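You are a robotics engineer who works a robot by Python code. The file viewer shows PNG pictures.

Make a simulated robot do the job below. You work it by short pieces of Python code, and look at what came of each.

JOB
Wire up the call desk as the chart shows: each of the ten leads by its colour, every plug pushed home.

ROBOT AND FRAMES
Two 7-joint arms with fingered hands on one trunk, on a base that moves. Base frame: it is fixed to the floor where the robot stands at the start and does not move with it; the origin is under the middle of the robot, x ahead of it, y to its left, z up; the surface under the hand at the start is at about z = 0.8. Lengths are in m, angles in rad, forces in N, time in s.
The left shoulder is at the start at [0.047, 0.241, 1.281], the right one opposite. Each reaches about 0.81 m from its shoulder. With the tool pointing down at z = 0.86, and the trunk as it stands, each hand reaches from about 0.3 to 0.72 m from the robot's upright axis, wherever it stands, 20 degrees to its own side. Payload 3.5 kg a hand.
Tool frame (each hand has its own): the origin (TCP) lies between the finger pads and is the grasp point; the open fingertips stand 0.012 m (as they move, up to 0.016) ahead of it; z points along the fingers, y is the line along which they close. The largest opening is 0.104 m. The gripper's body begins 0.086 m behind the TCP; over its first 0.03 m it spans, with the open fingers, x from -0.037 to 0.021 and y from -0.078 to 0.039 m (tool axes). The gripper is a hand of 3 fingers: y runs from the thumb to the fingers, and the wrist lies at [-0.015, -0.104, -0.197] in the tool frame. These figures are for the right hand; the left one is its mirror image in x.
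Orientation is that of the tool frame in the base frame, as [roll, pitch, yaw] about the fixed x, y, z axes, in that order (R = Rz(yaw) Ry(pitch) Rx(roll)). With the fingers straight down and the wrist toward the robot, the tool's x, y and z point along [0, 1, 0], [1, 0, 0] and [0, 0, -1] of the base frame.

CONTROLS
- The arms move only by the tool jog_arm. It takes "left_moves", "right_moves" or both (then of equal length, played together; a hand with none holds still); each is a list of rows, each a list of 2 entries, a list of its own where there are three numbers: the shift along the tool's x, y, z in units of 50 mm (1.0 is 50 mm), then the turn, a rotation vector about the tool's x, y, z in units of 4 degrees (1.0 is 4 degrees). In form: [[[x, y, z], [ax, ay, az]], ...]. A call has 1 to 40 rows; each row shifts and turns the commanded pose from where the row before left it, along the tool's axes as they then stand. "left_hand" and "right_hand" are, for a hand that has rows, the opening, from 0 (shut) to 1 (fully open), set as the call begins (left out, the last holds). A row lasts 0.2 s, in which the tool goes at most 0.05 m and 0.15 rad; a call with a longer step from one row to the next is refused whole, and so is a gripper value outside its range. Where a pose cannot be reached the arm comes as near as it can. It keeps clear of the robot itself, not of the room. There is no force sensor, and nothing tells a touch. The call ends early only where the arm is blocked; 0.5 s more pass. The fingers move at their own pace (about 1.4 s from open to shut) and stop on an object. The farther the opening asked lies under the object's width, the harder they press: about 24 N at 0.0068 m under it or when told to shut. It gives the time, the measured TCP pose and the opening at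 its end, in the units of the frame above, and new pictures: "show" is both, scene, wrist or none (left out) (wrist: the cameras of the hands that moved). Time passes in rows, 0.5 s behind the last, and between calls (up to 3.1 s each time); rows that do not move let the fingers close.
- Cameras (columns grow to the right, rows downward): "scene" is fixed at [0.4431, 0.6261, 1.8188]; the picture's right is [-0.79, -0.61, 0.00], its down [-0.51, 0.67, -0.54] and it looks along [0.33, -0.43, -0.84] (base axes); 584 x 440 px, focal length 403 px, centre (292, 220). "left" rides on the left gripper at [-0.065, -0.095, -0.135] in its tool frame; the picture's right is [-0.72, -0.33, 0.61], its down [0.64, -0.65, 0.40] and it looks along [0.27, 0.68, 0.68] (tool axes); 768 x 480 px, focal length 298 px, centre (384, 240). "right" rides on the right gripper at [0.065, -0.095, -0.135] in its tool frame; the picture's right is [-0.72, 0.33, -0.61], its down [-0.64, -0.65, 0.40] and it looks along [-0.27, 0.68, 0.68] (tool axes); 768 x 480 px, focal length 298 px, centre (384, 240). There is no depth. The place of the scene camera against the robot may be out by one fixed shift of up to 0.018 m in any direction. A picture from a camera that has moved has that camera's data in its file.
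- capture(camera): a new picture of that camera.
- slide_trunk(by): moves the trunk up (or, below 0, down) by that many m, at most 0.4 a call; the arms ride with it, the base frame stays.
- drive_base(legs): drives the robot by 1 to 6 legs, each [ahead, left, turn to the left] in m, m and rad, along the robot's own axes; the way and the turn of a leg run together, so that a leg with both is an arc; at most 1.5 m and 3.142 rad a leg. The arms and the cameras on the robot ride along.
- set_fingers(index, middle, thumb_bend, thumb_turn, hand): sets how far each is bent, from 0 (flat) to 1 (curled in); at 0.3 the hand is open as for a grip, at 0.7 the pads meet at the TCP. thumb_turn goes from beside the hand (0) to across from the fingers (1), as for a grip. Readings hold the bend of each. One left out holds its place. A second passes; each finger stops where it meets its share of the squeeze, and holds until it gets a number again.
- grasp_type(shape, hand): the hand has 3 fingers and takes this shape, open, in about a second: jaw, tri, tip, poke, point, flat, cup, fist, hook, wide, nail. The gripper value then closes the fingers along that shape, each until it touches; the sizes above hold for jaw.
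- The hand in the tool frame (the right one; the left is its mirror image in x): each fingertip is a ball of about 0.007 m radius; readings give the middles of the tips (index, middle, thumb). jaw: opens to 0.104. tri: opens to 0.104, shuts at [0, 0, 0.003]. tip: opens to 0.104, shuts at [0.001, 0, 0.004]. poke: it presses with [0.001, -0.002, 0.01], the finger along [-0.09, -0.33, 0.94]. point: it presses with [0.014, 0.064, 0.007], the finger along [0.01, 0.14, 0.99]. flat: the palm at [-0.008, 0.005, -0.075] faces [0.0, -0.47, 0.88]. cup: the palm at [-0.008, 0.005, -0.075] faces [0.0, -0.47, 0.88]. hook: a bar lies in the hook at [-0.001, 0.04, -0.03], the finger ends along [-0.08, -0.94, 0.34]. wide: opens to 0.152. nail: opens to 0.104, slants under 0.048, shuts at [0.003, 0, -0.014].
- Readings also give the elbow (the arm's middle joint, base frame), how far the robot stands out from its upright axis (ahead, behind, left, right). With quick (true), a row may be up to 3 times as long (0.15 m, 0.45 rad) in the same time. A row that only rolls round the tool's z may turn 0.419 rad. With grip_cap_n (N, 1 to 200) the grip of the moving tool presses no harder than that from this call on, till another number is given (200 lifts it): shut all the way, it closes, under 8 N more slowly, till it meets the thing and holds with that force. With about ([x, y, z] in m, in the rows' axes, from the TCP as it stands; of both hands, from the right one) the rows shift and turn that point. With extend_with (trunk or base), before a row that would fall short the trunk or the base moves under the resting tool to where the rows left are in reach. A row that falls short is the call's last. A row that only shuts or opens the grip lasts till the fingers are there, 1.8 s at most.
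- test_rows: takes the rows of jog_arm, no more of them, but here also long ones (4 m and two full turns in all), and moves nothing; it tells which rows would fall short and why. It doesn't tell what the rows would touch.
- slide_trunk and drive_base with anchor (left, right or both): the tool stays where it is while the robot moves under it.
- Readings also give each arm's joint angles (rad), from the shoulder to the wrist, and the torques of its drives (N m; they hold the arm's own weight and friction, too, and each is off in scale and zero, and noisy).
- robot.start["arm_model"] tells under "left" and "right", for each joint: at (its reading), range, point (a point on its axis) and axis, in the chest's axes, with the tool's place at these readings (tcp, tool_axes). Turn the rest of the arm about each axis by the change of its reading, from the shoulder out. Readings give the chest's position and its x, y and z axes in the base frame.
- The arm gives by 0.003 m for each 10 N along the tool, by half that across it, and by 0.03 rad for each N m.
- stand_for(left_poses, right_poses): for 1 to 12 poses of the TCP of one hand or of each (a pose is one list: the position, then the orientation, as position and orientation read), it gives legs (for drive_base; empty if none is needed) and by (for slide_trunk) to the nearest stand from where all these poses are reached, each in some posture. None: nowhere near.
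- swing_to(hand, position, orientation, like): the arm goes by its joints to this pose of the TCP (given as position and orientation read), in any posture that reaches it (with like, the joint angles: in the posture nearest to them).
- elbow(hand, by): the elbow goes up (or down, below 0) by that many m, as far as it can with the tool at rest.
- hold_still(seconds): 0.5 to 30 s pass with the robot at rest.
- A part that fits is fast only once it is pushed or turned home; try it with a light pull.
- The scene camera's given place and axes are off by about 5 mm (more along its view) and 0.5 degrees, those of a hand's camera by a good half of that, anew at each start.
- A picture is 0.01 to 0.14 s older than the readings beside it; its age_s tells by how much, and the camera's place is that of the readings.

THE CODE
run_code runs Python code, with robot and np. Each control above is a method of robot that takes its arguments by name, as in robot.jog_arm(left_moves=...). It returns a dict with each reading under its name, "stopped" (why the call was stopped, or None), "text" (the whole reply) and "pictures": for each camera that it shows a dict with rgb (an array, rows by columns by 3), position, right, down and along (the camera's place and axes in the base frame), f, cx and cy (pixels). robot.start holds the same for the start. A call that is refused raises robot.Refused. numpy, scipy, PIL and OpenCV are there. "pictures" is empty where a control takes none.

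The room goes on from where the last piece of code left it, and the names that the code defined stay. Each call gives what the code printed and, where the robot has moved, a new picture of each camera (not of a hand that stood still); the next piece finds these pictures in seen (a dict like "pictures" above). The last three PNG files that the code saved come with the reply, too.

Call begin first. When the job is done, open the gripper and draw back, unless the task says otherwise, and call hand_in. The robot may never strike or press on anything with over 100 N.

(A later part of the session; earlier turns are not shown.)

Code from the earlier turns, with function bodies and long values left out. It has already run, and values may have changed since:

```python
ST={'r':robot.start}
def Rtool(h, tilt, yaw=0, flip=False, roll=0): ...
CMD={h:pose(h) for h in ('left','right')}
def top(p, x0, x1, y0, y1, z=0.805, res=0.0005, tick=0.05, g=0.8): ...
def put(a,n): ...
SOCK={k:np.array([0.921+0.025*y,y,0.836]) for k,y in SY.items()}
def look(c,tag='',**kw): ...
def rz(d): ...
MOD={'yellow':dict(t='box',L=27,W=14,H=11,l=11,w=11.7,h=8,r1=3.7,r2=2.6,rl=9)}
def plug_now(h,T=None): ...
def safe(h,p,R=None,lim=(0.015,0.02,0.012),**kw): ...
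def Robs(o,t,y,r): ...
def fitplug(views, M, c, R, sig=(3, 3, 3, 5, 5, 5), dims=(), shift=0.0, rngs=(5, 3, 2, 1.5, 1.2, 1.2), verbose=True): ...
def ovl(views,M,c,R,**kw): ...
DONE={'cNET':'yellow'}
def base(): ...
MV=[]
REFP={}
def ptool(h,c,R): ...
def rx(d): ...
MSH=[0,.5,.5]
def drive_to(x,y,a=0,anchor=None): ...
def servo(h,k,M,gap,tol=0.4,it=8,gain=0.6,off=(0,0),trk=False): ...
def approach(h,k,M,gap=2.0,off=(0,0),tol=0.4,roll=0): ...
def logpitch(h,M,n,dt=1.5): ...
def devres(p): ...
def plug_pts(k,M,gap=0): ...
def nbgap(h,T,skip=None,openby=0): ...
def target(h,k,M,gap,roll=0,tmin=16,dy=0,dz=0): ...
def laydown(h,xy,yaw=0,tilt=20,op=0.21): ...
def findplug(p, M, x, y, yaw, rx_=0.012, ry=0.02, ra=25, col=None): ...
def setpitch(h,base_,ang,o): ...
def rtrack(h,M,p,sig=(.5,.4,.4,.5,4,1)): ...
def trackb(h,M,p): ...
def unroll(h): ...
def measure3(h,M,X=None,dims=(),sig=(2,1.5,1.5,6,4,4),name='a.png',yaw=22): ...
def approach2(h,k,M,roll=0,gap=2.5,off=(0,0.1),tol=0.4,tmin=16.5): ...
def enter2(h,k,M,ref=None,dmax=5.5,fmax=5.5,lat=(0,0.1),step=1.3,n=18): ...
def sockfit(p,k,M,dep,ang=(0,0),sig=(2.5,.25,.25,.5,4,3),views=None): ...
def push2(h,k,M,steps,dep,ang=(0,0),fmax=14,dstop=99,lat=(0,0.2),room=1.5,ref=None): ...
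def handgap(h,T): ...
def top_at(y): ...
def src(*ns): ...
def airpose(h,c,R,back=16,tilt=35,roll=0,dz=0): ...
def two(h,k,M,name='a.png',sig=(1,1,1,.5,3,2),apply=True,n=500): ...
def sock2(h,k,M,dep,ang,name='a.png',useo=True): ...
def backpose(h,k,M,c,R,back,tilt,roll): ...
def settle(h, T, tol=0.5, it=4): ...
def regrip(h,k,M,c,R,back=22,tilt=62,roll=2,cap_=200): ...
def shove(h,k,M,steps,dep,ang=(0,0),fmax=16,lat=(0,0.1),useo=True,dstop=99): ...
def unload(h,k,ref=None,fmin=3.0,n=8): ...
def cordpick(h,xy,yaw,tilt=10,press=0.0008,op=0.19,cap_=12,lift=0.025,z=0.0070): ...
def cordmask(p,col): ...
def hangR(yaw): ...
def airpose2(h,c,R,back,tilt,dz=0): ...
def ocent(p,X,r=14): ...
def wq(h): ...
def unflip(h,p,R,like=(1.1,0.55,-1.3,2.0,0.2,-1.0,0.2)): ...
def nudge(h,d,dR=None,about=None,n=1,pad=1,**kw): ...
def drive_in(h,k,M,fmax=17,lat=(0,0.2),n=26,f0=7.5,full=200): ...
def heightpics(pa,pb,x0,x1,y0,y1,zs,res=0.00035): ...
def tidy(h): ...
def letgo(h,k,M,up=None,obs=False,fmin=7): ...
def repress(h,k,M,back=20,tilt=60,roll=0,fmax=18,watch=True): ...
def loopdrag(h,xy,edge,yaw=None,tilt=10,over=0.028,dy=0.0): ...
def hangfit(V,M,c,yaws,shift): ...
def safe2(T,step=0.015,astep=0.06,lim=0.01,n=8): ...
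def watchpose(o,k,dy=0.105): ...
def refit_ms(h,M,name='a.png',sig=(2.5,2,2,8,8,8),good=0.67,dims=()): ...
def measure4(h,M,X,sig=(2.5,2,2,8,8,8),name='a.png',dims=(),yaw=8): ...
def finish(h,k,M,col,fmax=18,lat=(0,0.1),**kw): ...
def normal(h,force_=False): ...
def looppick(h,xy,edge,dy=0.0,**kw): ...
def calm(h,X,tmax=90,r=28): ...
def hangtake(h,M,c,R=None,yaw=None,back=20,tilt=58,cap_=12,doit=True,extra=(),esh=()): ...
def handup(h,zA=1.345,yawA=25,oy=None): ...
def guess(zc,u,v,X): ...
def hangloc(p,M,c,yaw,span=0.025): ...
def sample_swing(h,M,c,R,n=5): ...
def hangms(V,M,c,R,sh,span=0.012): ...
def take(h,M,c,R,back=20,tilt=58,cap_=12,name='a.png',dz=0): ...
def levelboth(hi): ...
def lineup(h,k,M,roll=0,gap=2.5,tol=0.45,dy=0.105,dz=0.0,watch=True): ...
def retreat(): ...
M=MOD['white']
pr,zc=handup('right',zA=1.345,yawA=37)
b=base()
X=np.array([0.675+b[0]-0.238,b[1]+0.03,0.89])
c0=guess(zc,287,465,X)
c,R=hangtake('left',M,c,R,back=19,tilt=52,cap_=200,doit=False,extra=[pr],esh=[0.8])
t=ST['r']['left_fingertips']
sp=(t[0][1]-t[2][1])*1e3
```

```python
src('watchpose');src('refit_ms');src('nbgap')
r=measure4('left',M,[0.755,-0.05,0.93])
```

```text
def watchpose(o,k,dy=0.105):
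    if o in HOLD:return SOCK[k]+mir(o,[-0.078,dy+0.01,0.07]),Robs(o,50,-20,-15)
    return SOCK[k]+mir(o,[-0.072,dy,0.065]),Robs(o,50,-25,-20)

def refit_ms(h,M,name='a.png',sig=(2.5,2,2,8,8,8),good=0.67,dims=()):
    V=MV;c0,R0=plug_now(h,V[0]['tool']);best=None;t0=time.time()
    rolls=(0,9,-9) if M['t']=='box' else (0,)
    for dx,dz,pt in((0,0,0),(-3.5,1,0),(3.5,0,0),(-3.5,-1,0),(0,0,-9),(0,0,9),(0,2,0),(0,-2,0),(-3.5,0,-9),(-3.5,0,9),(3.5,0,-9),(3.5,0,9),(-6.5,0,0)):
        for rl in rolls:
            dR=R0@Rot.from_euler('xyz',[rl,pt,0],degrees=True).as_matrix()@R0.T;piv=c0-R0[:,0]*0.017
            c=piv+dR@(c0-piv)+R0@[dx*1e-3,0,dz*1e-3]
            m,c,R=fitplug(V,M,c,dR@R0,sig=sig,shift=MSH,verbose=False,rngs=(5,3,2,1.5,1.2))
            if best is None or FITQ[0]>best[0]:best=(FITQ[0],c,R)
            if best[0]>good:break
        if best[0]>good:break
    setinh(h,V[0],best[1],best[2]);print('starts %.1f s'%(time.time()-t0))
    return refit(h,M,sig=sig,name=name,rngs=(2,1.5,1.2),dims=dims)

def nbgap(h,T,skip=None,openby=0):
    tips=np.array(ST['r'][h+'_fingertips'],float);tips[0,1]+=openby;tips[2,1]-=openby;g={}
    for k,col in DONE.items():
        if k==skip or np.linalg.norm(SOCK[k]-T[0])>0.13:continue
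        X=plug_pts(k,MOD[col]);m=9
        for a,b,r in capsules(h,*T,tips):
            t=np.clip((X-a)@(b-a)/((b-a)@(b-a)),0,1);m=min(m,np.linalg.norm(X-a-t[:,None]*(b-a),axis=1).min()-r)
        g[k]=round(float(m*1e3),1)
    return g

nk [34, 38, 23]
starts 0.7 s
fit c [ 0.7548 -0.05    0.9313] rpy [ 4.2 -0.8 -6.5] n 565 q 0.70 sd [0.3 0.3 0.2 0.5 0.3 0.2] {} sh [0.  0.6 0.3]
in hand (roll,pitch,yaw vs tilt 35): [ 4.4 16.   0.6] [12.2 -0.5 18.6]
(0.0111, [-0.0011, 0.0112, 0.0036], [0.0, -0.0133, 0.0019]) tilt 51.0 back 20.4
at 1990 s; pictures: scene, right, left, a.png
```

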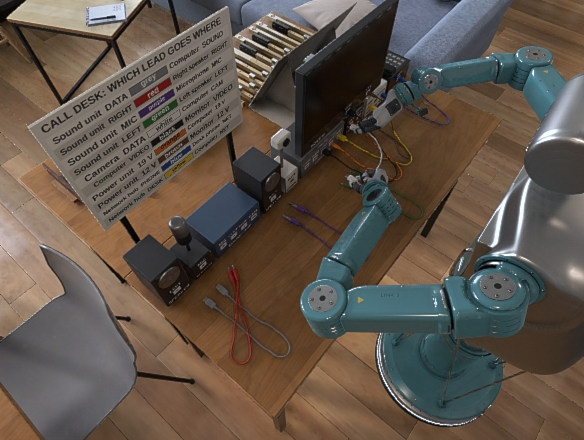

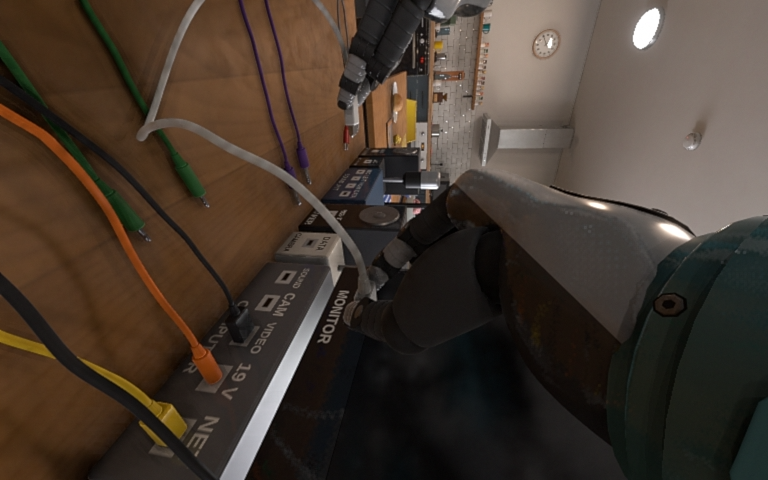

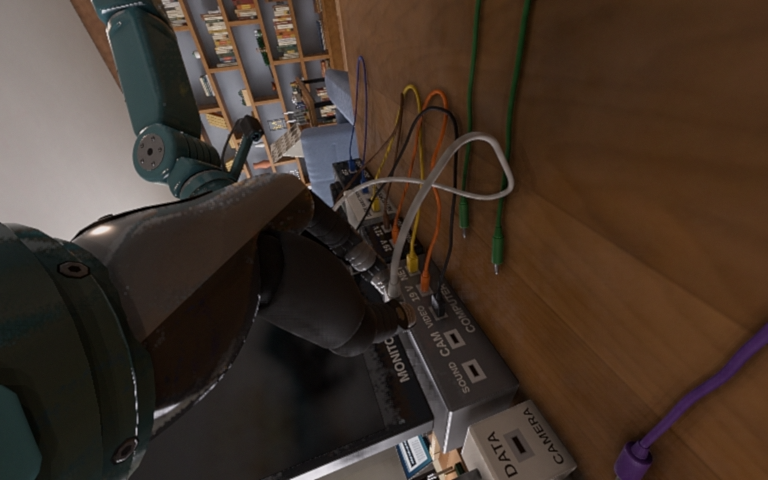

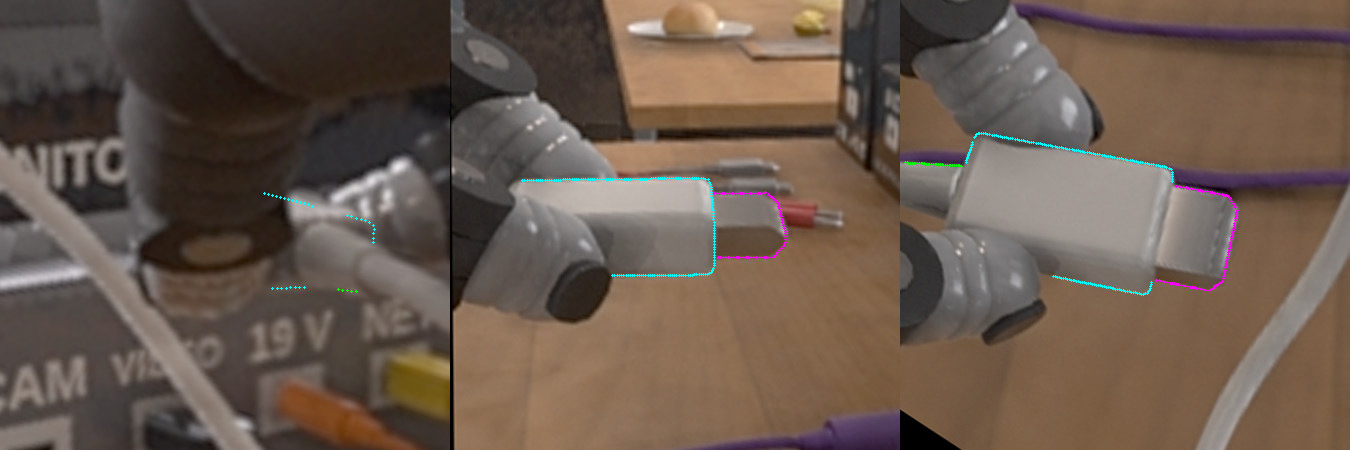

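```python
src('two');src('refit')
m,c_,R_=fitplug(MV,M,*plug_now('left',MV[0]['tool']),sig=(1,1,1,3,3,3),shift=MSH,dims=('l','w','h','W','H'),rngs=(2,1.5,1.2))
res=lineup('left','cCAM',M,dy=0.095,dz=0.025)
```

```text
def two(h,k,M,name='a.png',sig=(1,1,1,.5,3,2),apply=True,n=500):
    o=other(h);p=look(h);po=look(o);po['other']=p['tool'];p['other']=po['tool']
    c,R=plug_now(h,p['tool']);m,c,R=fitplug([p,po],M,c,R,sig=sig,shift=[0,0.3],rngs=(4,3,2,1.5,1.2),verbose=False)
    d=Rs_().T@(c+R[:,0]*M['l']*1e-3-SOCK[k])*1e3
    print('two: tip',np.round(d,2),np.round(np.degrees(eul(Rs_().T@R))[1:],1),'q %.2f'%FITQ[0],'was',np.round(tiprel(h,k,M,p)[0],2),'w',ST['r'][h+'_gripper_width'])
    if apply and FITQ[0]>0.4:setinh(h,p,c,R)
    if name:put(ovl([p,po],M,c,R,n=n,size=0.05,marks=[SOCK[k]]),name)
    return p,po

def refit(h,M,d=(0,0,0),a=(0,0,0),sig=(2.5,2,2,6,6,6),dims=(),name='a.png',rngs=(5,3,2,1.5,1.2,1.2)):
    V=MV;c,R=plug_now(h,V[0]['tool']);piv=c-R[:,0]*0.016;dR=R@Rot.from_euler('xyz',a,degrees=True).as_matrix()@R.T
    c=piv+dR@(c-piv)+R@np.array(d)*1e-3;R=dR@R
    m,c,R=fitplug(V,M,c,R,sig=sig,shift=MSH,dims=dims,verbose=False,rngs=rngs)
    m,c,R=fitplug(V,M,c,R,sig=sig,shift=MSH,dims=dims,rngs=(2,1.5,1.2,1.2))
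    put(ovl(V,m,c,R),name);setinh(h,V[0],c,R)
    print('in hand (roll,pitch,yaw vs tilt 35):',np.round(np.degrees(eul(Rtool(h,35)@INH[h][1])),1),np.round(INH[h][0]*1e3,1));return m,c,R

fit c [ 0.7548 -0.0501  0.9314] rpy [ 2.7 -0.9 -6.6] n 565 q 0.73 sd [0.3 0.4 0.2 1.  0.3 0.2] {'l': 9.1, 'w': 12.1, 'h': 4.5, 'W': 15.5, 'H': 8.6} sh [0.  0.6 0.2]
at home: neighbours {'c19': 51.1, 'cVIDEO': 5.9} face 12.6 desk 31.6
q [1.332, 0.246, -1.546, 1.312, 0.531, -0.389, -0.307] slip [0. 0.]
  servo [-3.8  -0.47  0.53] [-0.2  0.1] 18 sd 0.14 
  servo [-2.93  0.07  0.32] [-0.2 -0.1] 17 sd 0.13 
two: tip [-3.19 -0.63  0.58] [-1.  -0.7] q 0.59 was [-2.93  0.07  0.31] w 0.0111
at 1996 s; pictures: scene, right, left, b.png
```

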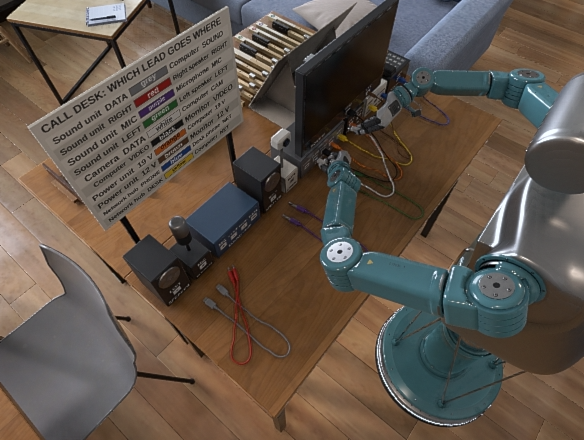

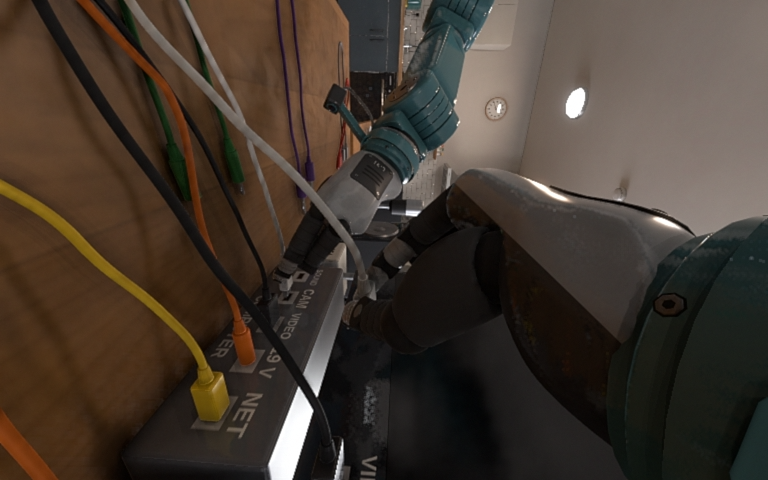

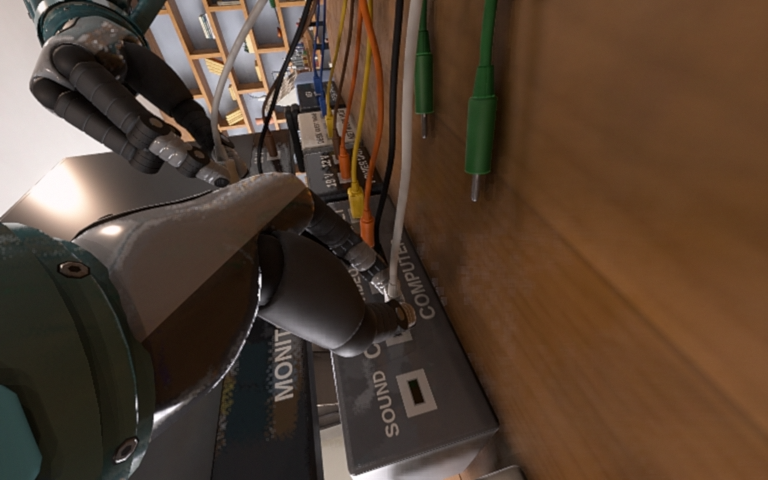

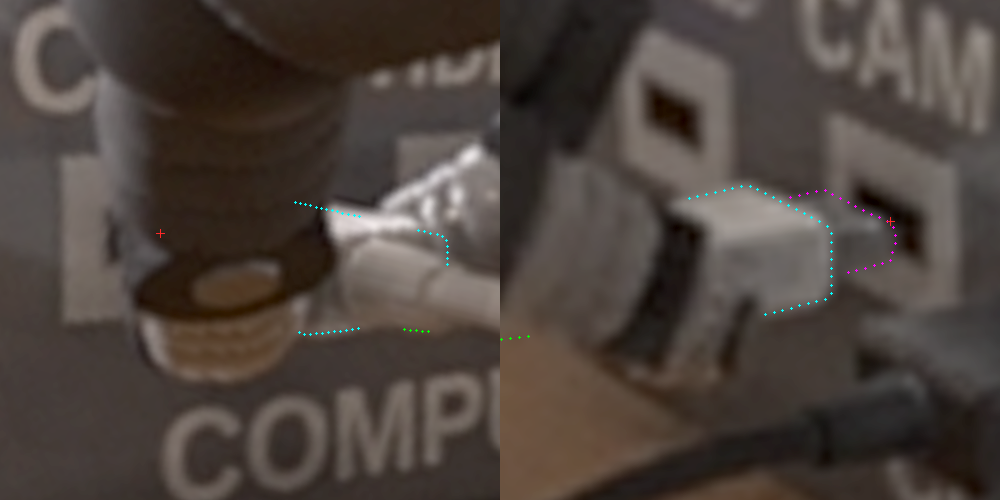

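```python
for k_ in('white','grey'):MOD[k_].update(W=15.6,H=8.5,h=4.5,w=12.1,l=9.1)
M=MOD['white']
g=finish('left','cCAM',M,'white',lat=(0.2,0.0));print(g)
```

```text
tool [-1.6  0.1 -0.1] F [-0.5  0.3  0. ] w 0.0111 x -0.0011 0.0 span 24.5 17
tool [-0.2 -0.  -0.1] F [ 1.8 -1.6 -1.4] w 0.0111 x -0.0011 0.0 span 24.5 17
tool [0.1 0.1 0. ] F [ 1.4 -0.4 -0.7] w 0.0111 x -0.0011 0.0 span 24.5 17
tool [1.4 0.2 0.3] F [1.8 0.5 0.1] w 0.0111 x -0.0011 0.0 span 24.5 17
tool [ 2.8 -0.1  0. ] F [ 4.8  0.1 -1.1] w 0.0112 x -0.0007 -0.0008 span 24.0 18
tool [ 3.6 -0.4  0. ] F [ 6.   0.5 -0.1] w 0.0111 x -0.0007 -0.0008 span 24.0 17
tool [ 4.5 -0.5  0.3] F [7.5 1.  0.2] w 0.011 x -0.0012 -0.0007 span 23.4 18
tool [ 5.6 -0.9  0.5] F [9.7 1.2 0.8] w 0.0111 x -0.0012 -0.0007 span 23.4 17
tool [ 6.3 -0.6 -0.1] F [13.7  0.2 -0.9] w 0.0113 x -0.0012 -0.001 span 23.5 18
tool [10.  -0.3 -0.3] F [10.5  0.1 -1.5] w 0.0113 x -0.0012 -0.001 span 23.5 16
tool [10.6 -0.3  0.2] F [10.7  1.6  0.6] w 0.0113 x -0.0012 -0.001 span 23.5 15
tool [11.7 -0.4  0.1] F [15.8 -1.  -1.6] w 0.0114 x -0.0012 -0.001 span 23.5 15
tool [13.5 -0.4  0. ] F [15.3 -0.6 -1.7] w 0.0114 x -0.0012 -0.001 span 23.5 15
deep
STILL HELD 9.16898179215551 [-1.2999 -0.6217] 0.4965830507207314
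None
at 2004 s; pictures: scene, left, a.png
```

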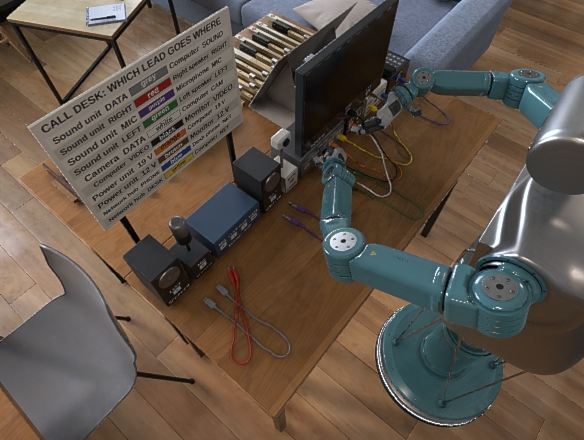

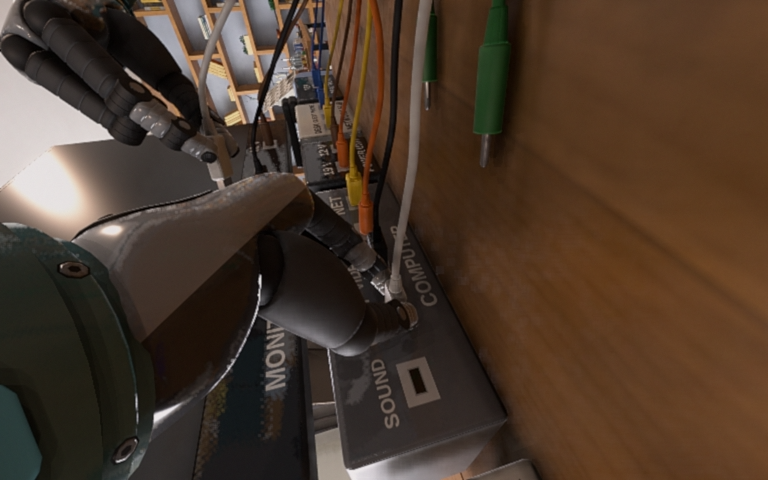

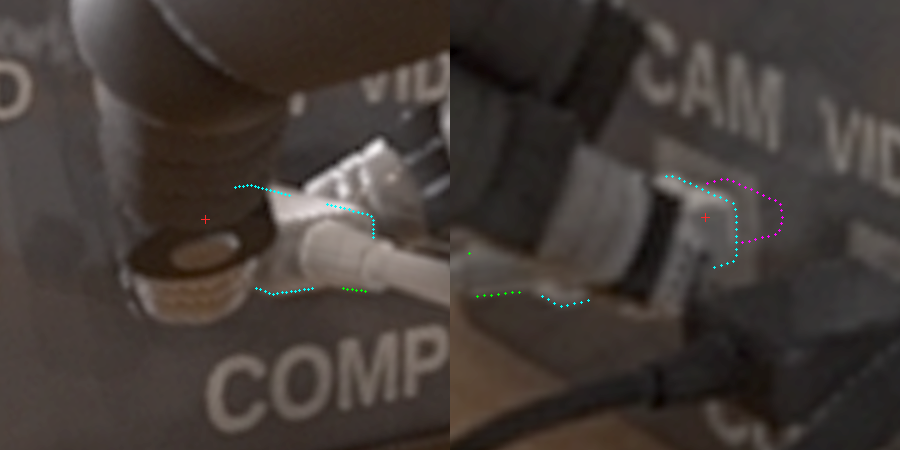

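```python
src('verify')
g=letgo('left','cCAM',M);DONE['cCAM']='white';print(g)
```

```text
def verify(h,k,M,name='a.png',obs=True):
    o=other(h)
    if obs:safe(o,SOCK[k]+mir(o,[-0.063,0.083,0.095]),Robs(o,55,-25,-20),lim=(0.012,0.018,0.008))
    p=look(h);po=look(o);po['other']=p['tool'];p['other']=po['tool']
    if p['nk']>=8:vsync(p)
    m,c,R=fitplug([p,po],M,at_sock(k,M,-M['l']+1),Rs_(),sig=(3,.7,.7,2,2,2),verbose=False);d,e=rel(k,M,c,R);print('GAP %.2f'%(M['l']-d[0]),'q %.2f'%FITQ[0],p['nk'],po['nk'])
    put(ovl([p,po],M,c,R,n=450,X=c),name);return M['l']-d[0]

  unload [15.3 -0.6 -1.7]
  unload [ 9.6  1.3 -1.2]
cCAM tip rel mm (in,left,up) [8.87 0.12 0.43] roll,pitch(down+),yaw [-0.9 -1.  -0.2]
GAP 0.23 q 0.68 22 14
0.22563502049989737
at 2009 s; pictures: scene, left, a.png
```

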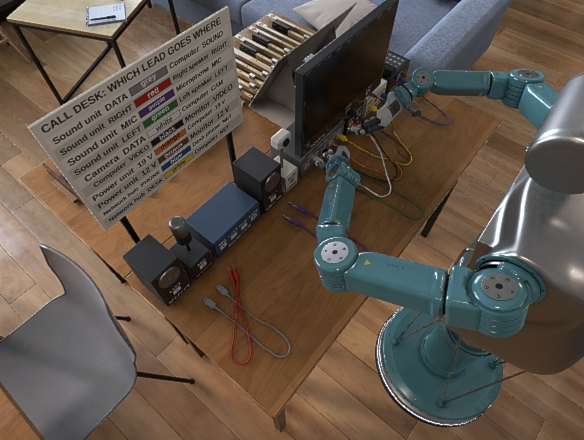

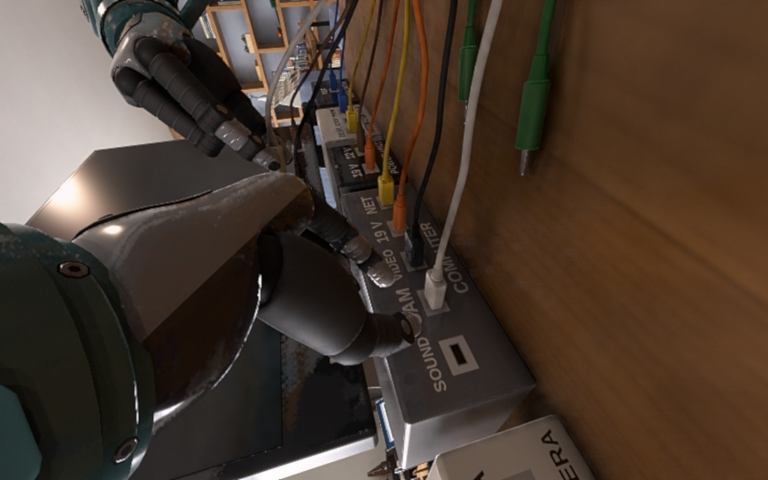

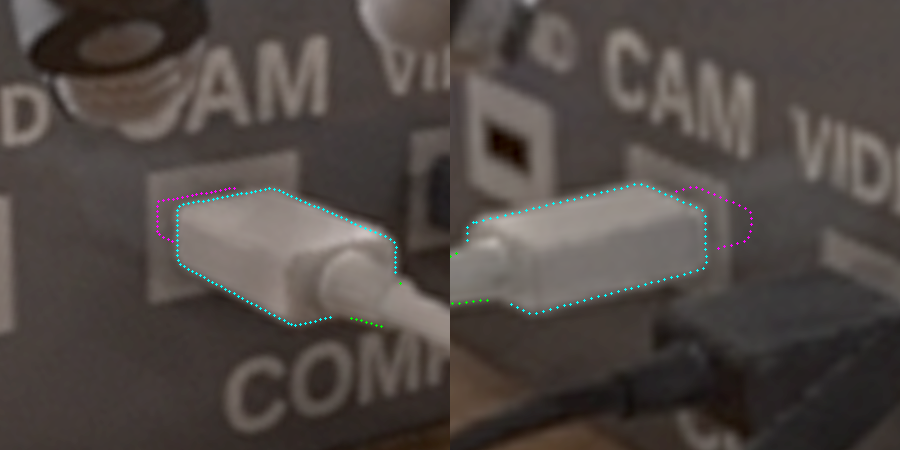

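```python
safe('left',CMD['left'][0]+[-0.05,0.03,0.05],lim=(0.002,0.012,0.004),step=0.015)
safe('left',[0.80,0.11,0.98],Robs('left',45,-10,-10),grip=0.22)
safe('right',*ptool('right',[0.78,-0.17,0.97],rz(0)),step=0.012)
r=measure4('right',M,[0.765,-0.04,0.94])
```

```text
nk [20, 33, 23]
starts 25.8 s
fit c [ 0.7633 -0.0395  0.9424] rpy [-2.2 -4.7  7.1] n 567 q 0.64 sd [0.3 0.3 0.2 0.5 0.3 0.2] {} sh [0.  0.2 0.2]
in hand (roll,pitch,yaw vs tilt 35): [-2.9 11.9 -0.6] [-11.6   0.5  17.3]
(0.0107, [0.0009, 0.0119, 0.0024], [0.0016, -0.0121, 0.0022]) tilt 46.9 back 19.7
at 2026 s; pictures: scene, right, left, a.png
```

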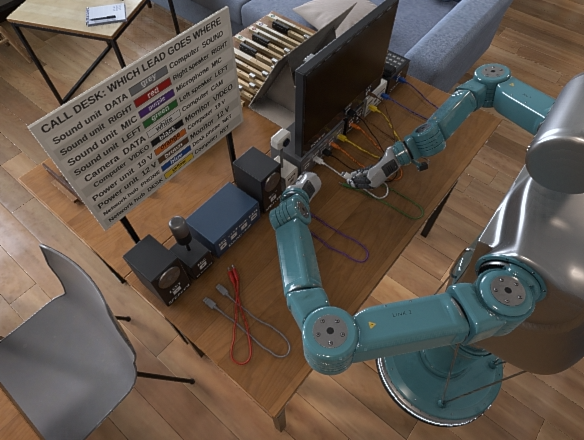

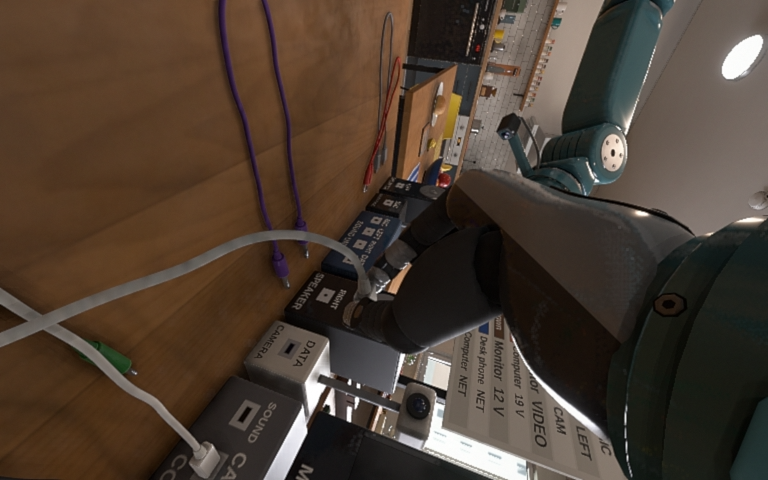

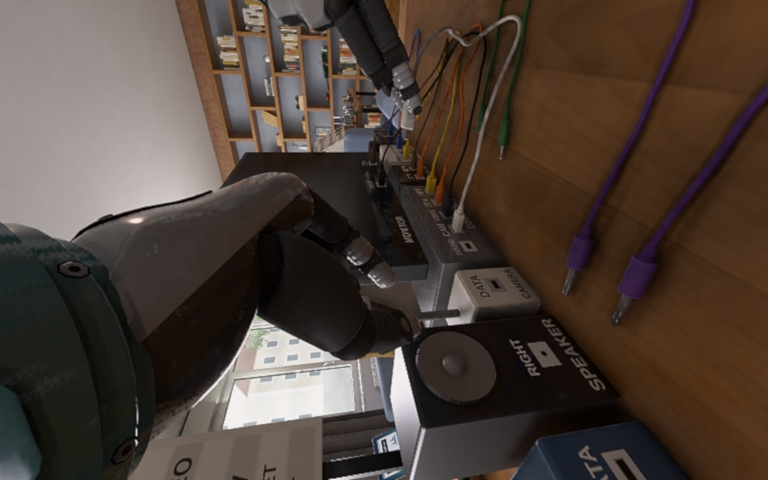

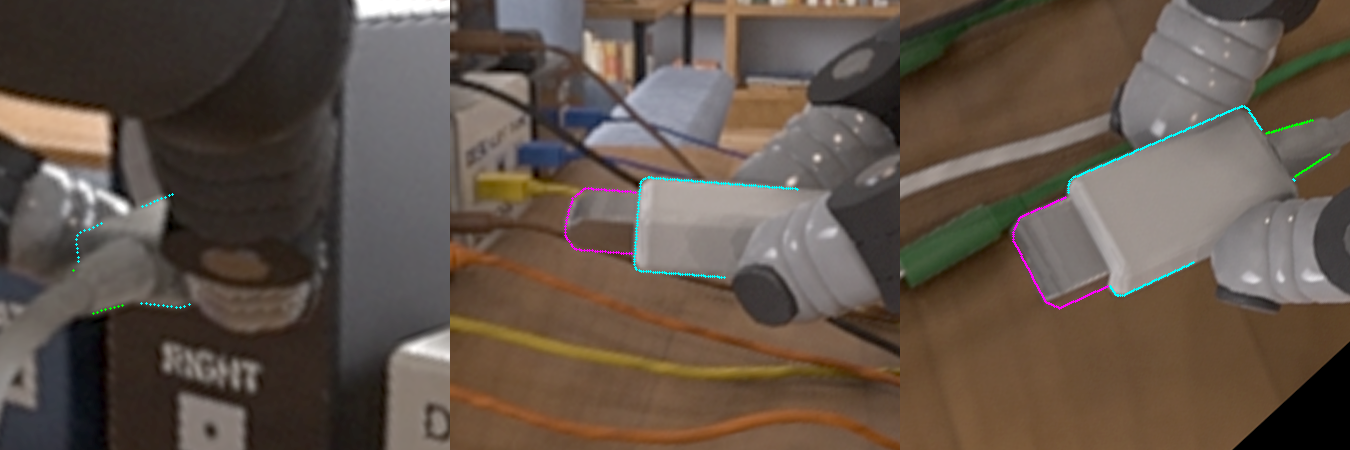

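```python
res=lineup('right','cam',M)
```

```text
at home: neighbours {'cCAM': 66.9} face 11.9 desk 31.6
q [1.435, 0.225, -1.649, 1.278, 0.688, -0.408, -0.274] slip [ 2.03 -1.13]
  servo [-3.98  1.19 -0.57] [0.4 0. ] 27 sd 0.18 
  servo [-3.28  0.49  0.5 ] [0.4 0.1] 27 sd 0.18 
  servo [-3.27  0.23 -0.65] [0.3 0. ] 27 sd 0.19 
  servo [-2.67 -0.2   0.24] [0.4 0.1] 27 sd 0.19 
two: tip [-2.12  0.01  1.61] [-0.1  1.5] q 0.53 was [-2.67 -0.2   0.24] w 0.011
at 2035 s; pictures: scene, right, left, b.png
```

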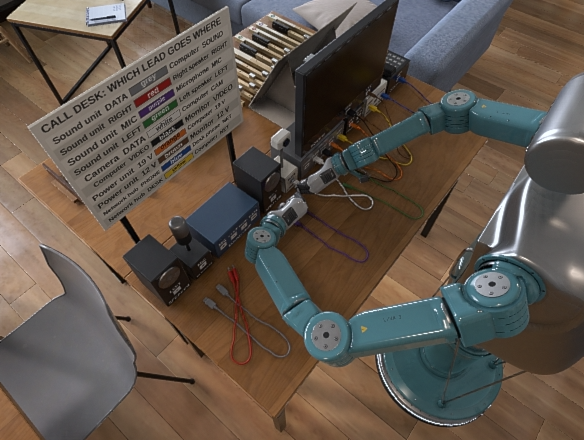

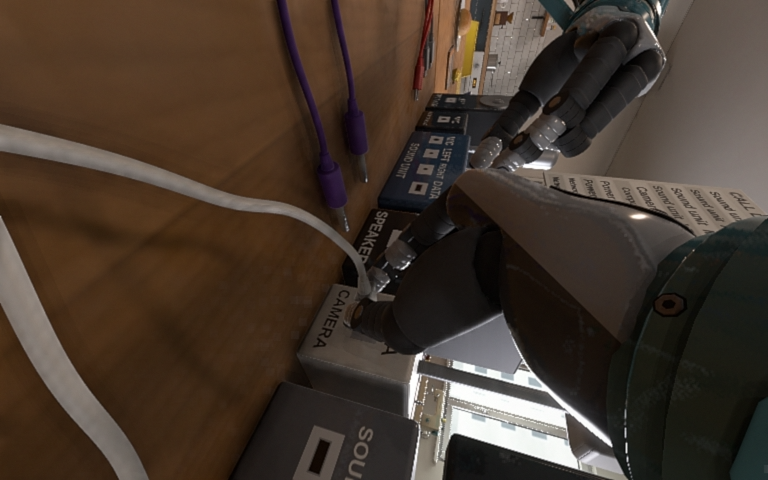

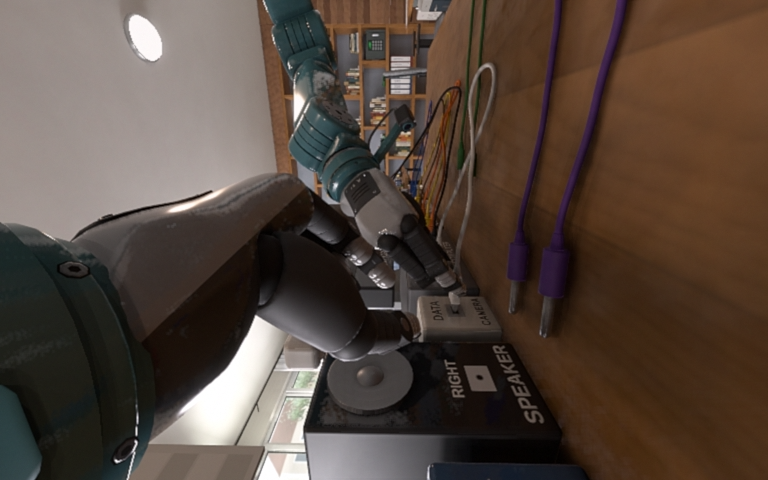

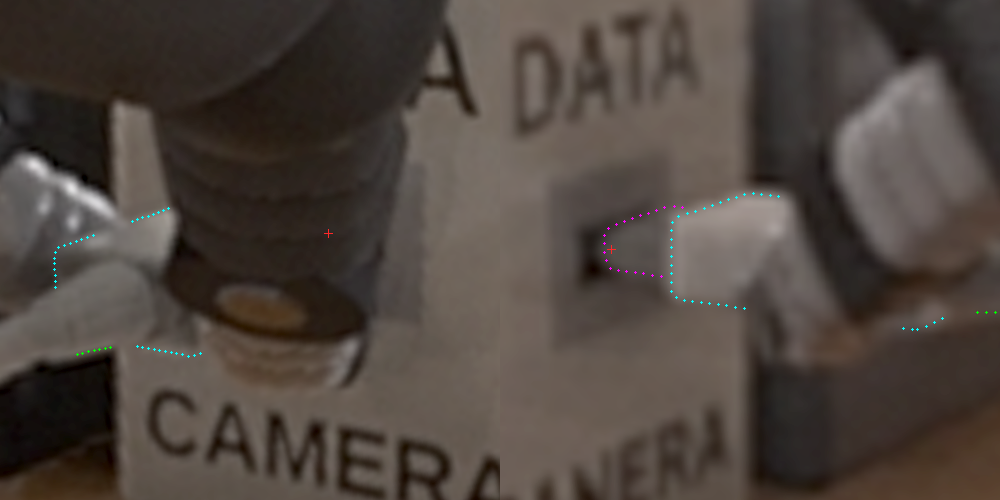

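```python
safe('left',SOCK['cam']+[-0.062,0.075,0.06],Robs('left',45,-15,-15),lim=(0.010,0.018,0.006),pad=1)
p,po=two('right','cam',M,apply=False,name='b.png',n=600);print(po['nk'])
```

```text
two: tip [-2.05  0.15  1.38] [0.1 1.6] q 0.54 was [-2.65 -0.19  0.15] w 0.011
19
at 2036 s; pictures: scene, left, b.png
```

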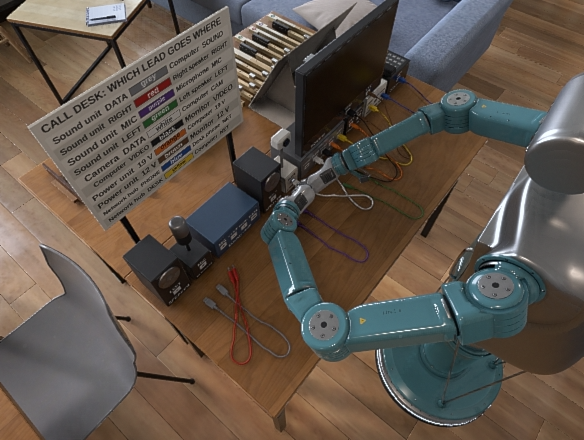

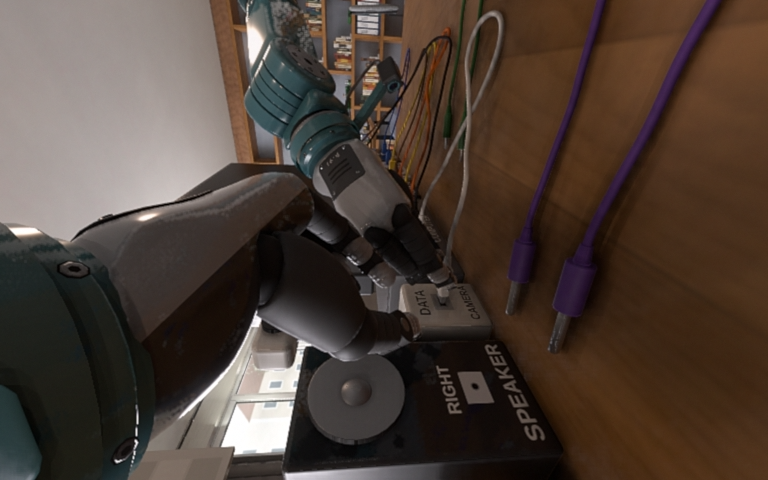

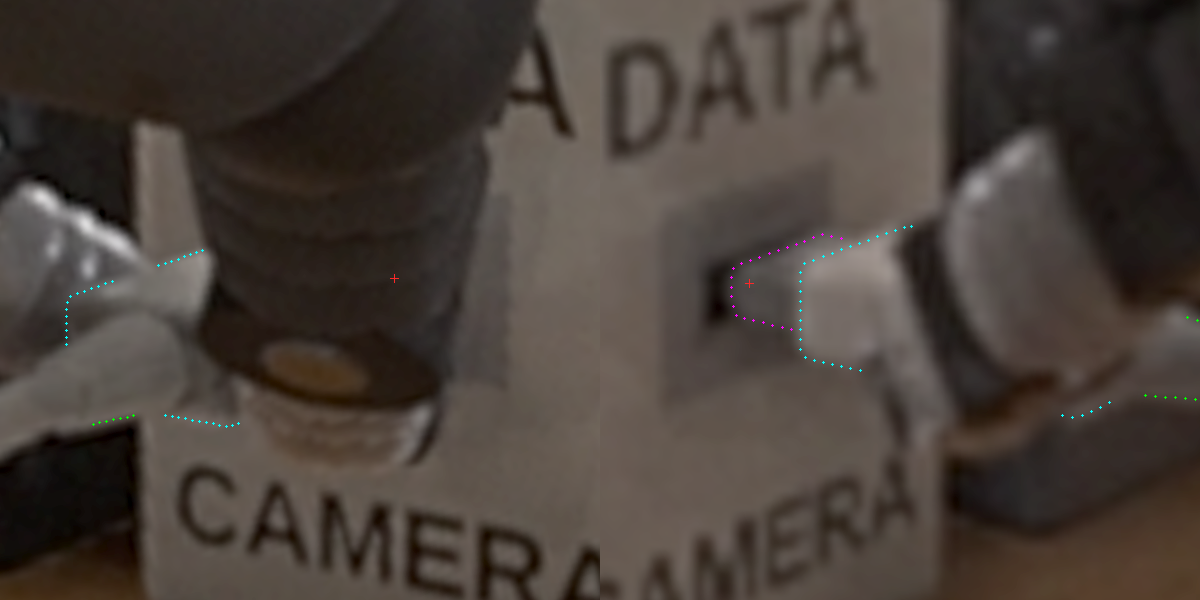

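```python
p,d=servo('right','cam',M,2.2,tol=0.45,it=3,off=(-0.2,-0.85));REFP['right']=p
g=finish('right','cam',M,'white',lat=(-0.2,-0.9),fmax=16);print(g)
```

```text
servo [-2.64 -0.18  0.15] [0.4 0.1] 27 sd 0.19 
  servo [-2.8  -0.46 -0.87] [0.4 0. ] 27 sd 0.19 
tool [-1.7  0.2  0. ] F [-1.4 -1.5  1.5] w 0.011 x 0.0012 0.0003 span 24.8 27
tool [-0.5  0.  -1. ] F [-2.5 -2.9  2.7] w 0.011 x 0.0012 0.0003 span 24.8 13
tool [ 0.4  0.1 -0.7] F [-0.  -1.9  1.7] w 0.0111 x 0.0012 0.001 span 26.2 27
tool [ 1.3  0.1 -0.3] F [ 0.2 -3.6  2.6] w 0.0111 x 0.0012 0.001 span 26.2 27
tool [ 1.6  0.1 -0.2] F [ 1.4 -3.2  2.2] w 0.0111 x 0.0012 0.001 span 26.2 27
tool [ 2.4  0.4 -0.8] F [ 2.8 -3.7  2.7] w 0.0111 x 0.0012 0.001 span 26.2 28
tool [ 3.2  0.3 -0.5] F [ 6.7 -1.5  0.5] w 0.0111 x 0.0012 0.001 span 26.2 26
tool [ 4.2  0.4 -1.4] F [ 7.8 -2.3  1.6] w 0.0111 x 0.0012 0.0012 span 25.2 27
tool [ 4.9  0.3 -1.8] F [12.3 -1.   0.3] w 0.0109 x 0.0012 0.0014 span 24.6 29
tool [ 8.9 -0.1 -0.5] F [11.7 -0.2 -0.9] w 0.0109 x 0.0012 0.0014 span 24.6 23
tool [ 9.5  0.2 -1.1] F [13.9 -0.7 -0.3] w 0.011 x 0.0012 0.0014 span 24.6 30
tool [10.4  0.4 -0.9] F [17.9 -0.5 -0.2] w 0.0113 x 0.0012 0.0014 span 24.6 29
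force
  unload [17.9 -0.5 -0.2]
  unload [ 9.3 -2.5  1.1]
cam tip rel mm (in,left,up) [ 8.95 -0.41  0.2 ] roll,pitch(down+),yaw [ 0.5  0.5 -0.1]
GAP 0.15 q 0.63 41 23
0.15428432689920157
at 2049 s; pictures: scene, right, a.png
```

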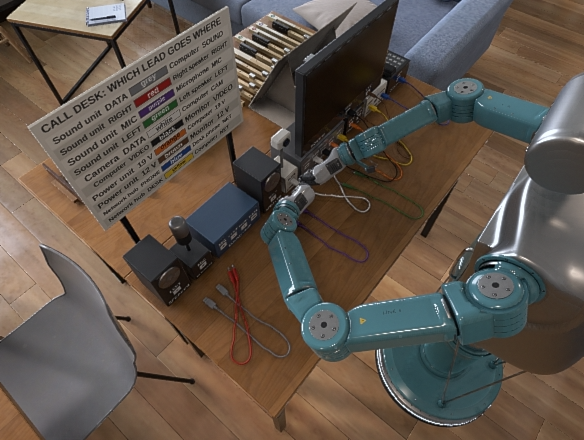

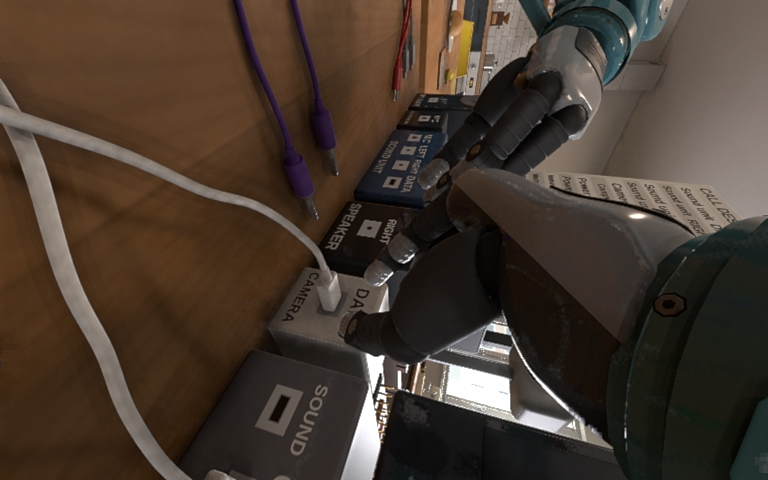

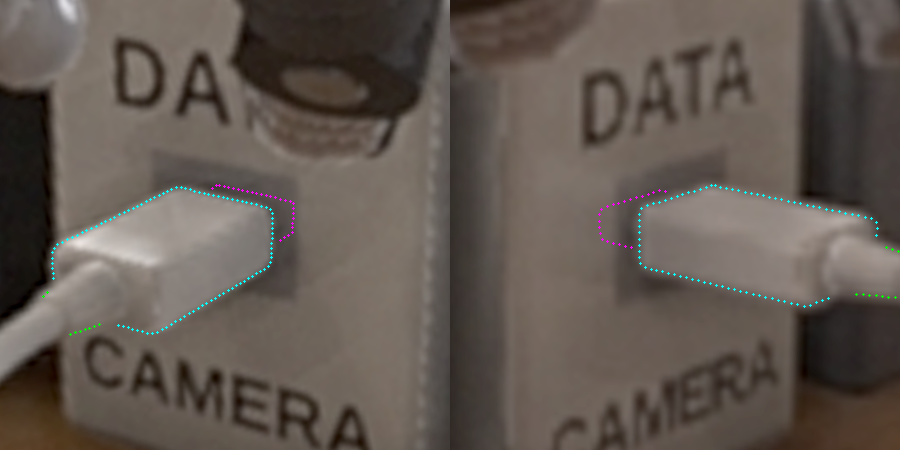

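```python
retreat();p=look('right');put(top(p,0.95,0.50,0.2,-0.4,res=0.0006),'c.png')
drive_to(0.10,0.30)
safe('left',[0.72,0.50,0.90],Rtool('left',15),pad=1);pa=look('left')
safe('left',[0.70,0.44,0.90],Rtool('left',15),pad=1);pb=look('left');print(pa['nk'],pb['nk'])
put(top(pb,0.93,0.50,0.58,0.2,res=0.0006),'a.png')
put(heightpics(pa,pb,0.80,0.65,0.54,0.39,[0.002,0.006,0.010]),'b.png')
```

```text
base [0.1018, -0.0548, 0.005]
[1.038, 0.972, -0.489, 2.072, 1.536, -1.34, -0.885] [ 0.0005 -0.0006 -0.0005]
base [0.1023, 0.3011, 0.0]
16 9
at 2066 s; pictures: scene, right, left, c.png, a.png, b.png
```

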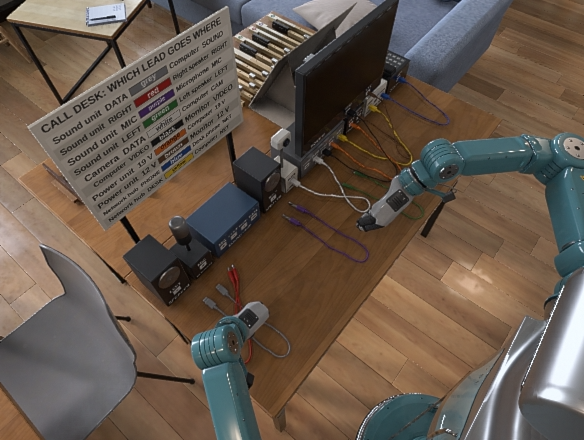

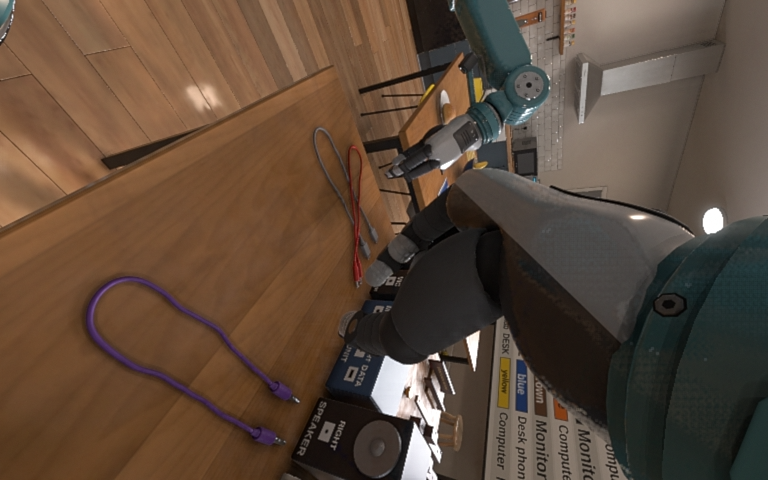

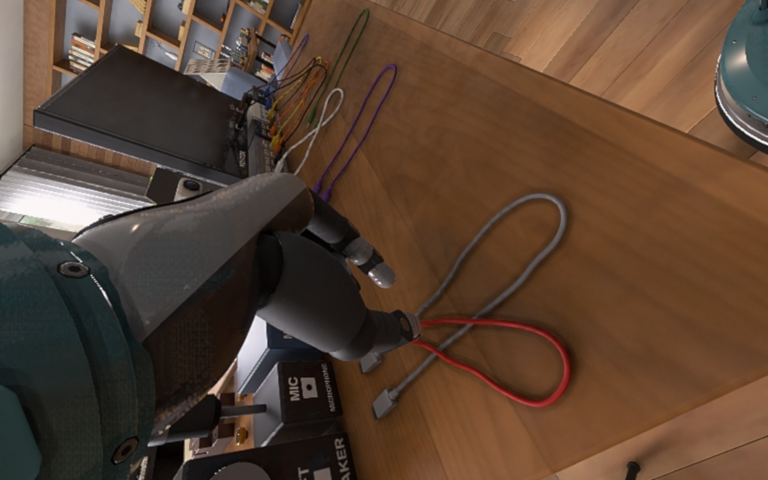

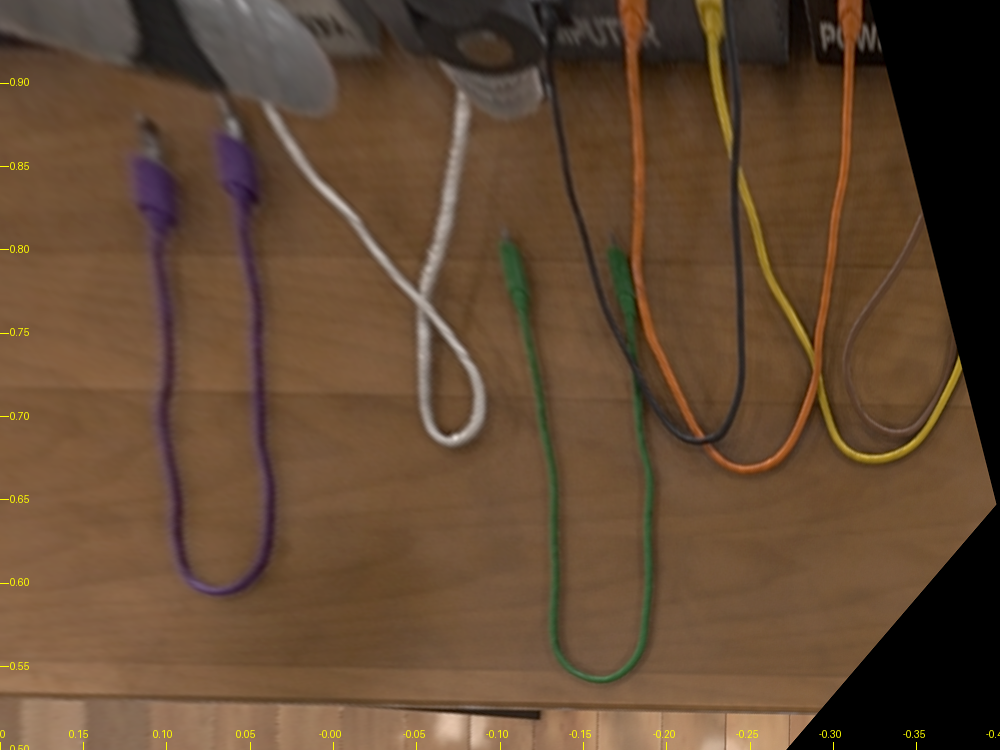

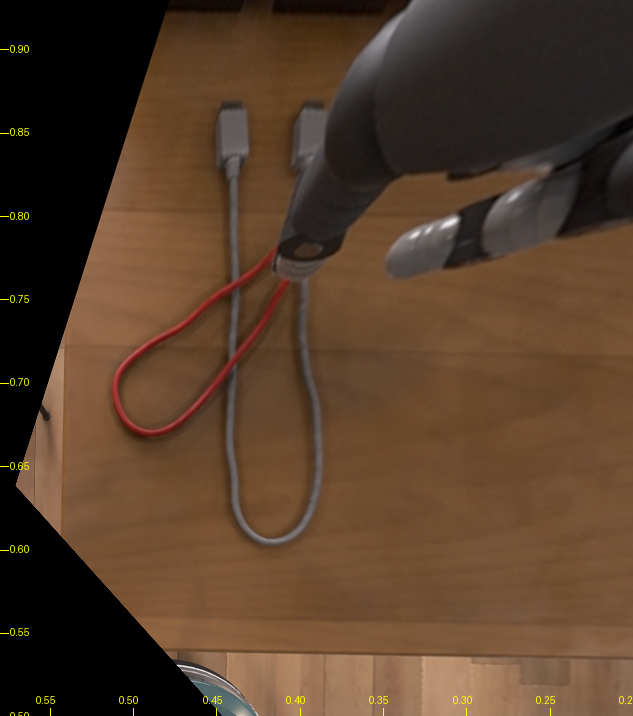

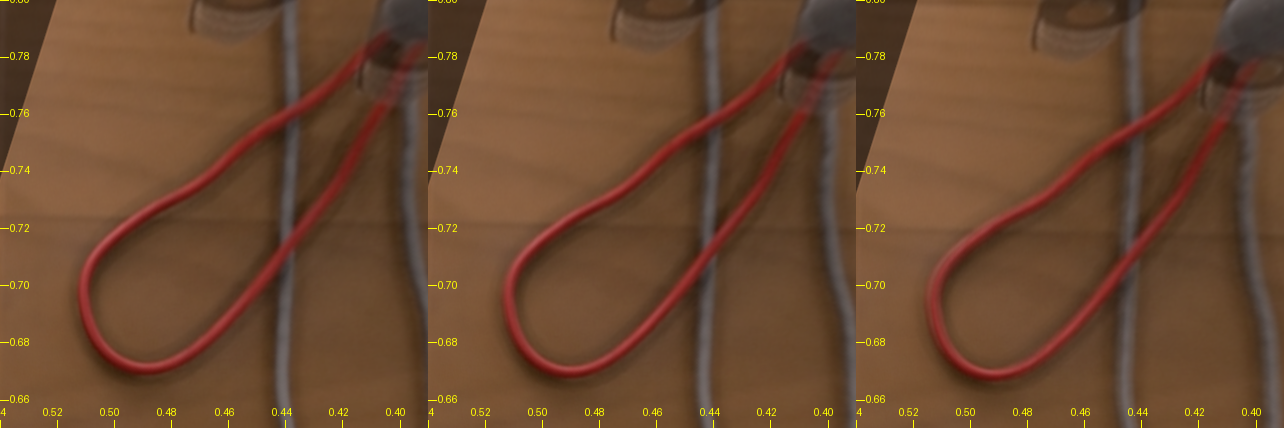

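```python
looppick('left',(0.672,0.490),0.529+0.019*0.485,dy=-0.005)
```

```text
h [8.7 9. ] [ 0.5 -0.2 -0.3] 28
(0.0, [-0.001, 0.004, 0.0048], [0.0022, -0.0054, 0.003]) span 9.4
at 2084 s; pictures: scene, left, a.png, b.png
```

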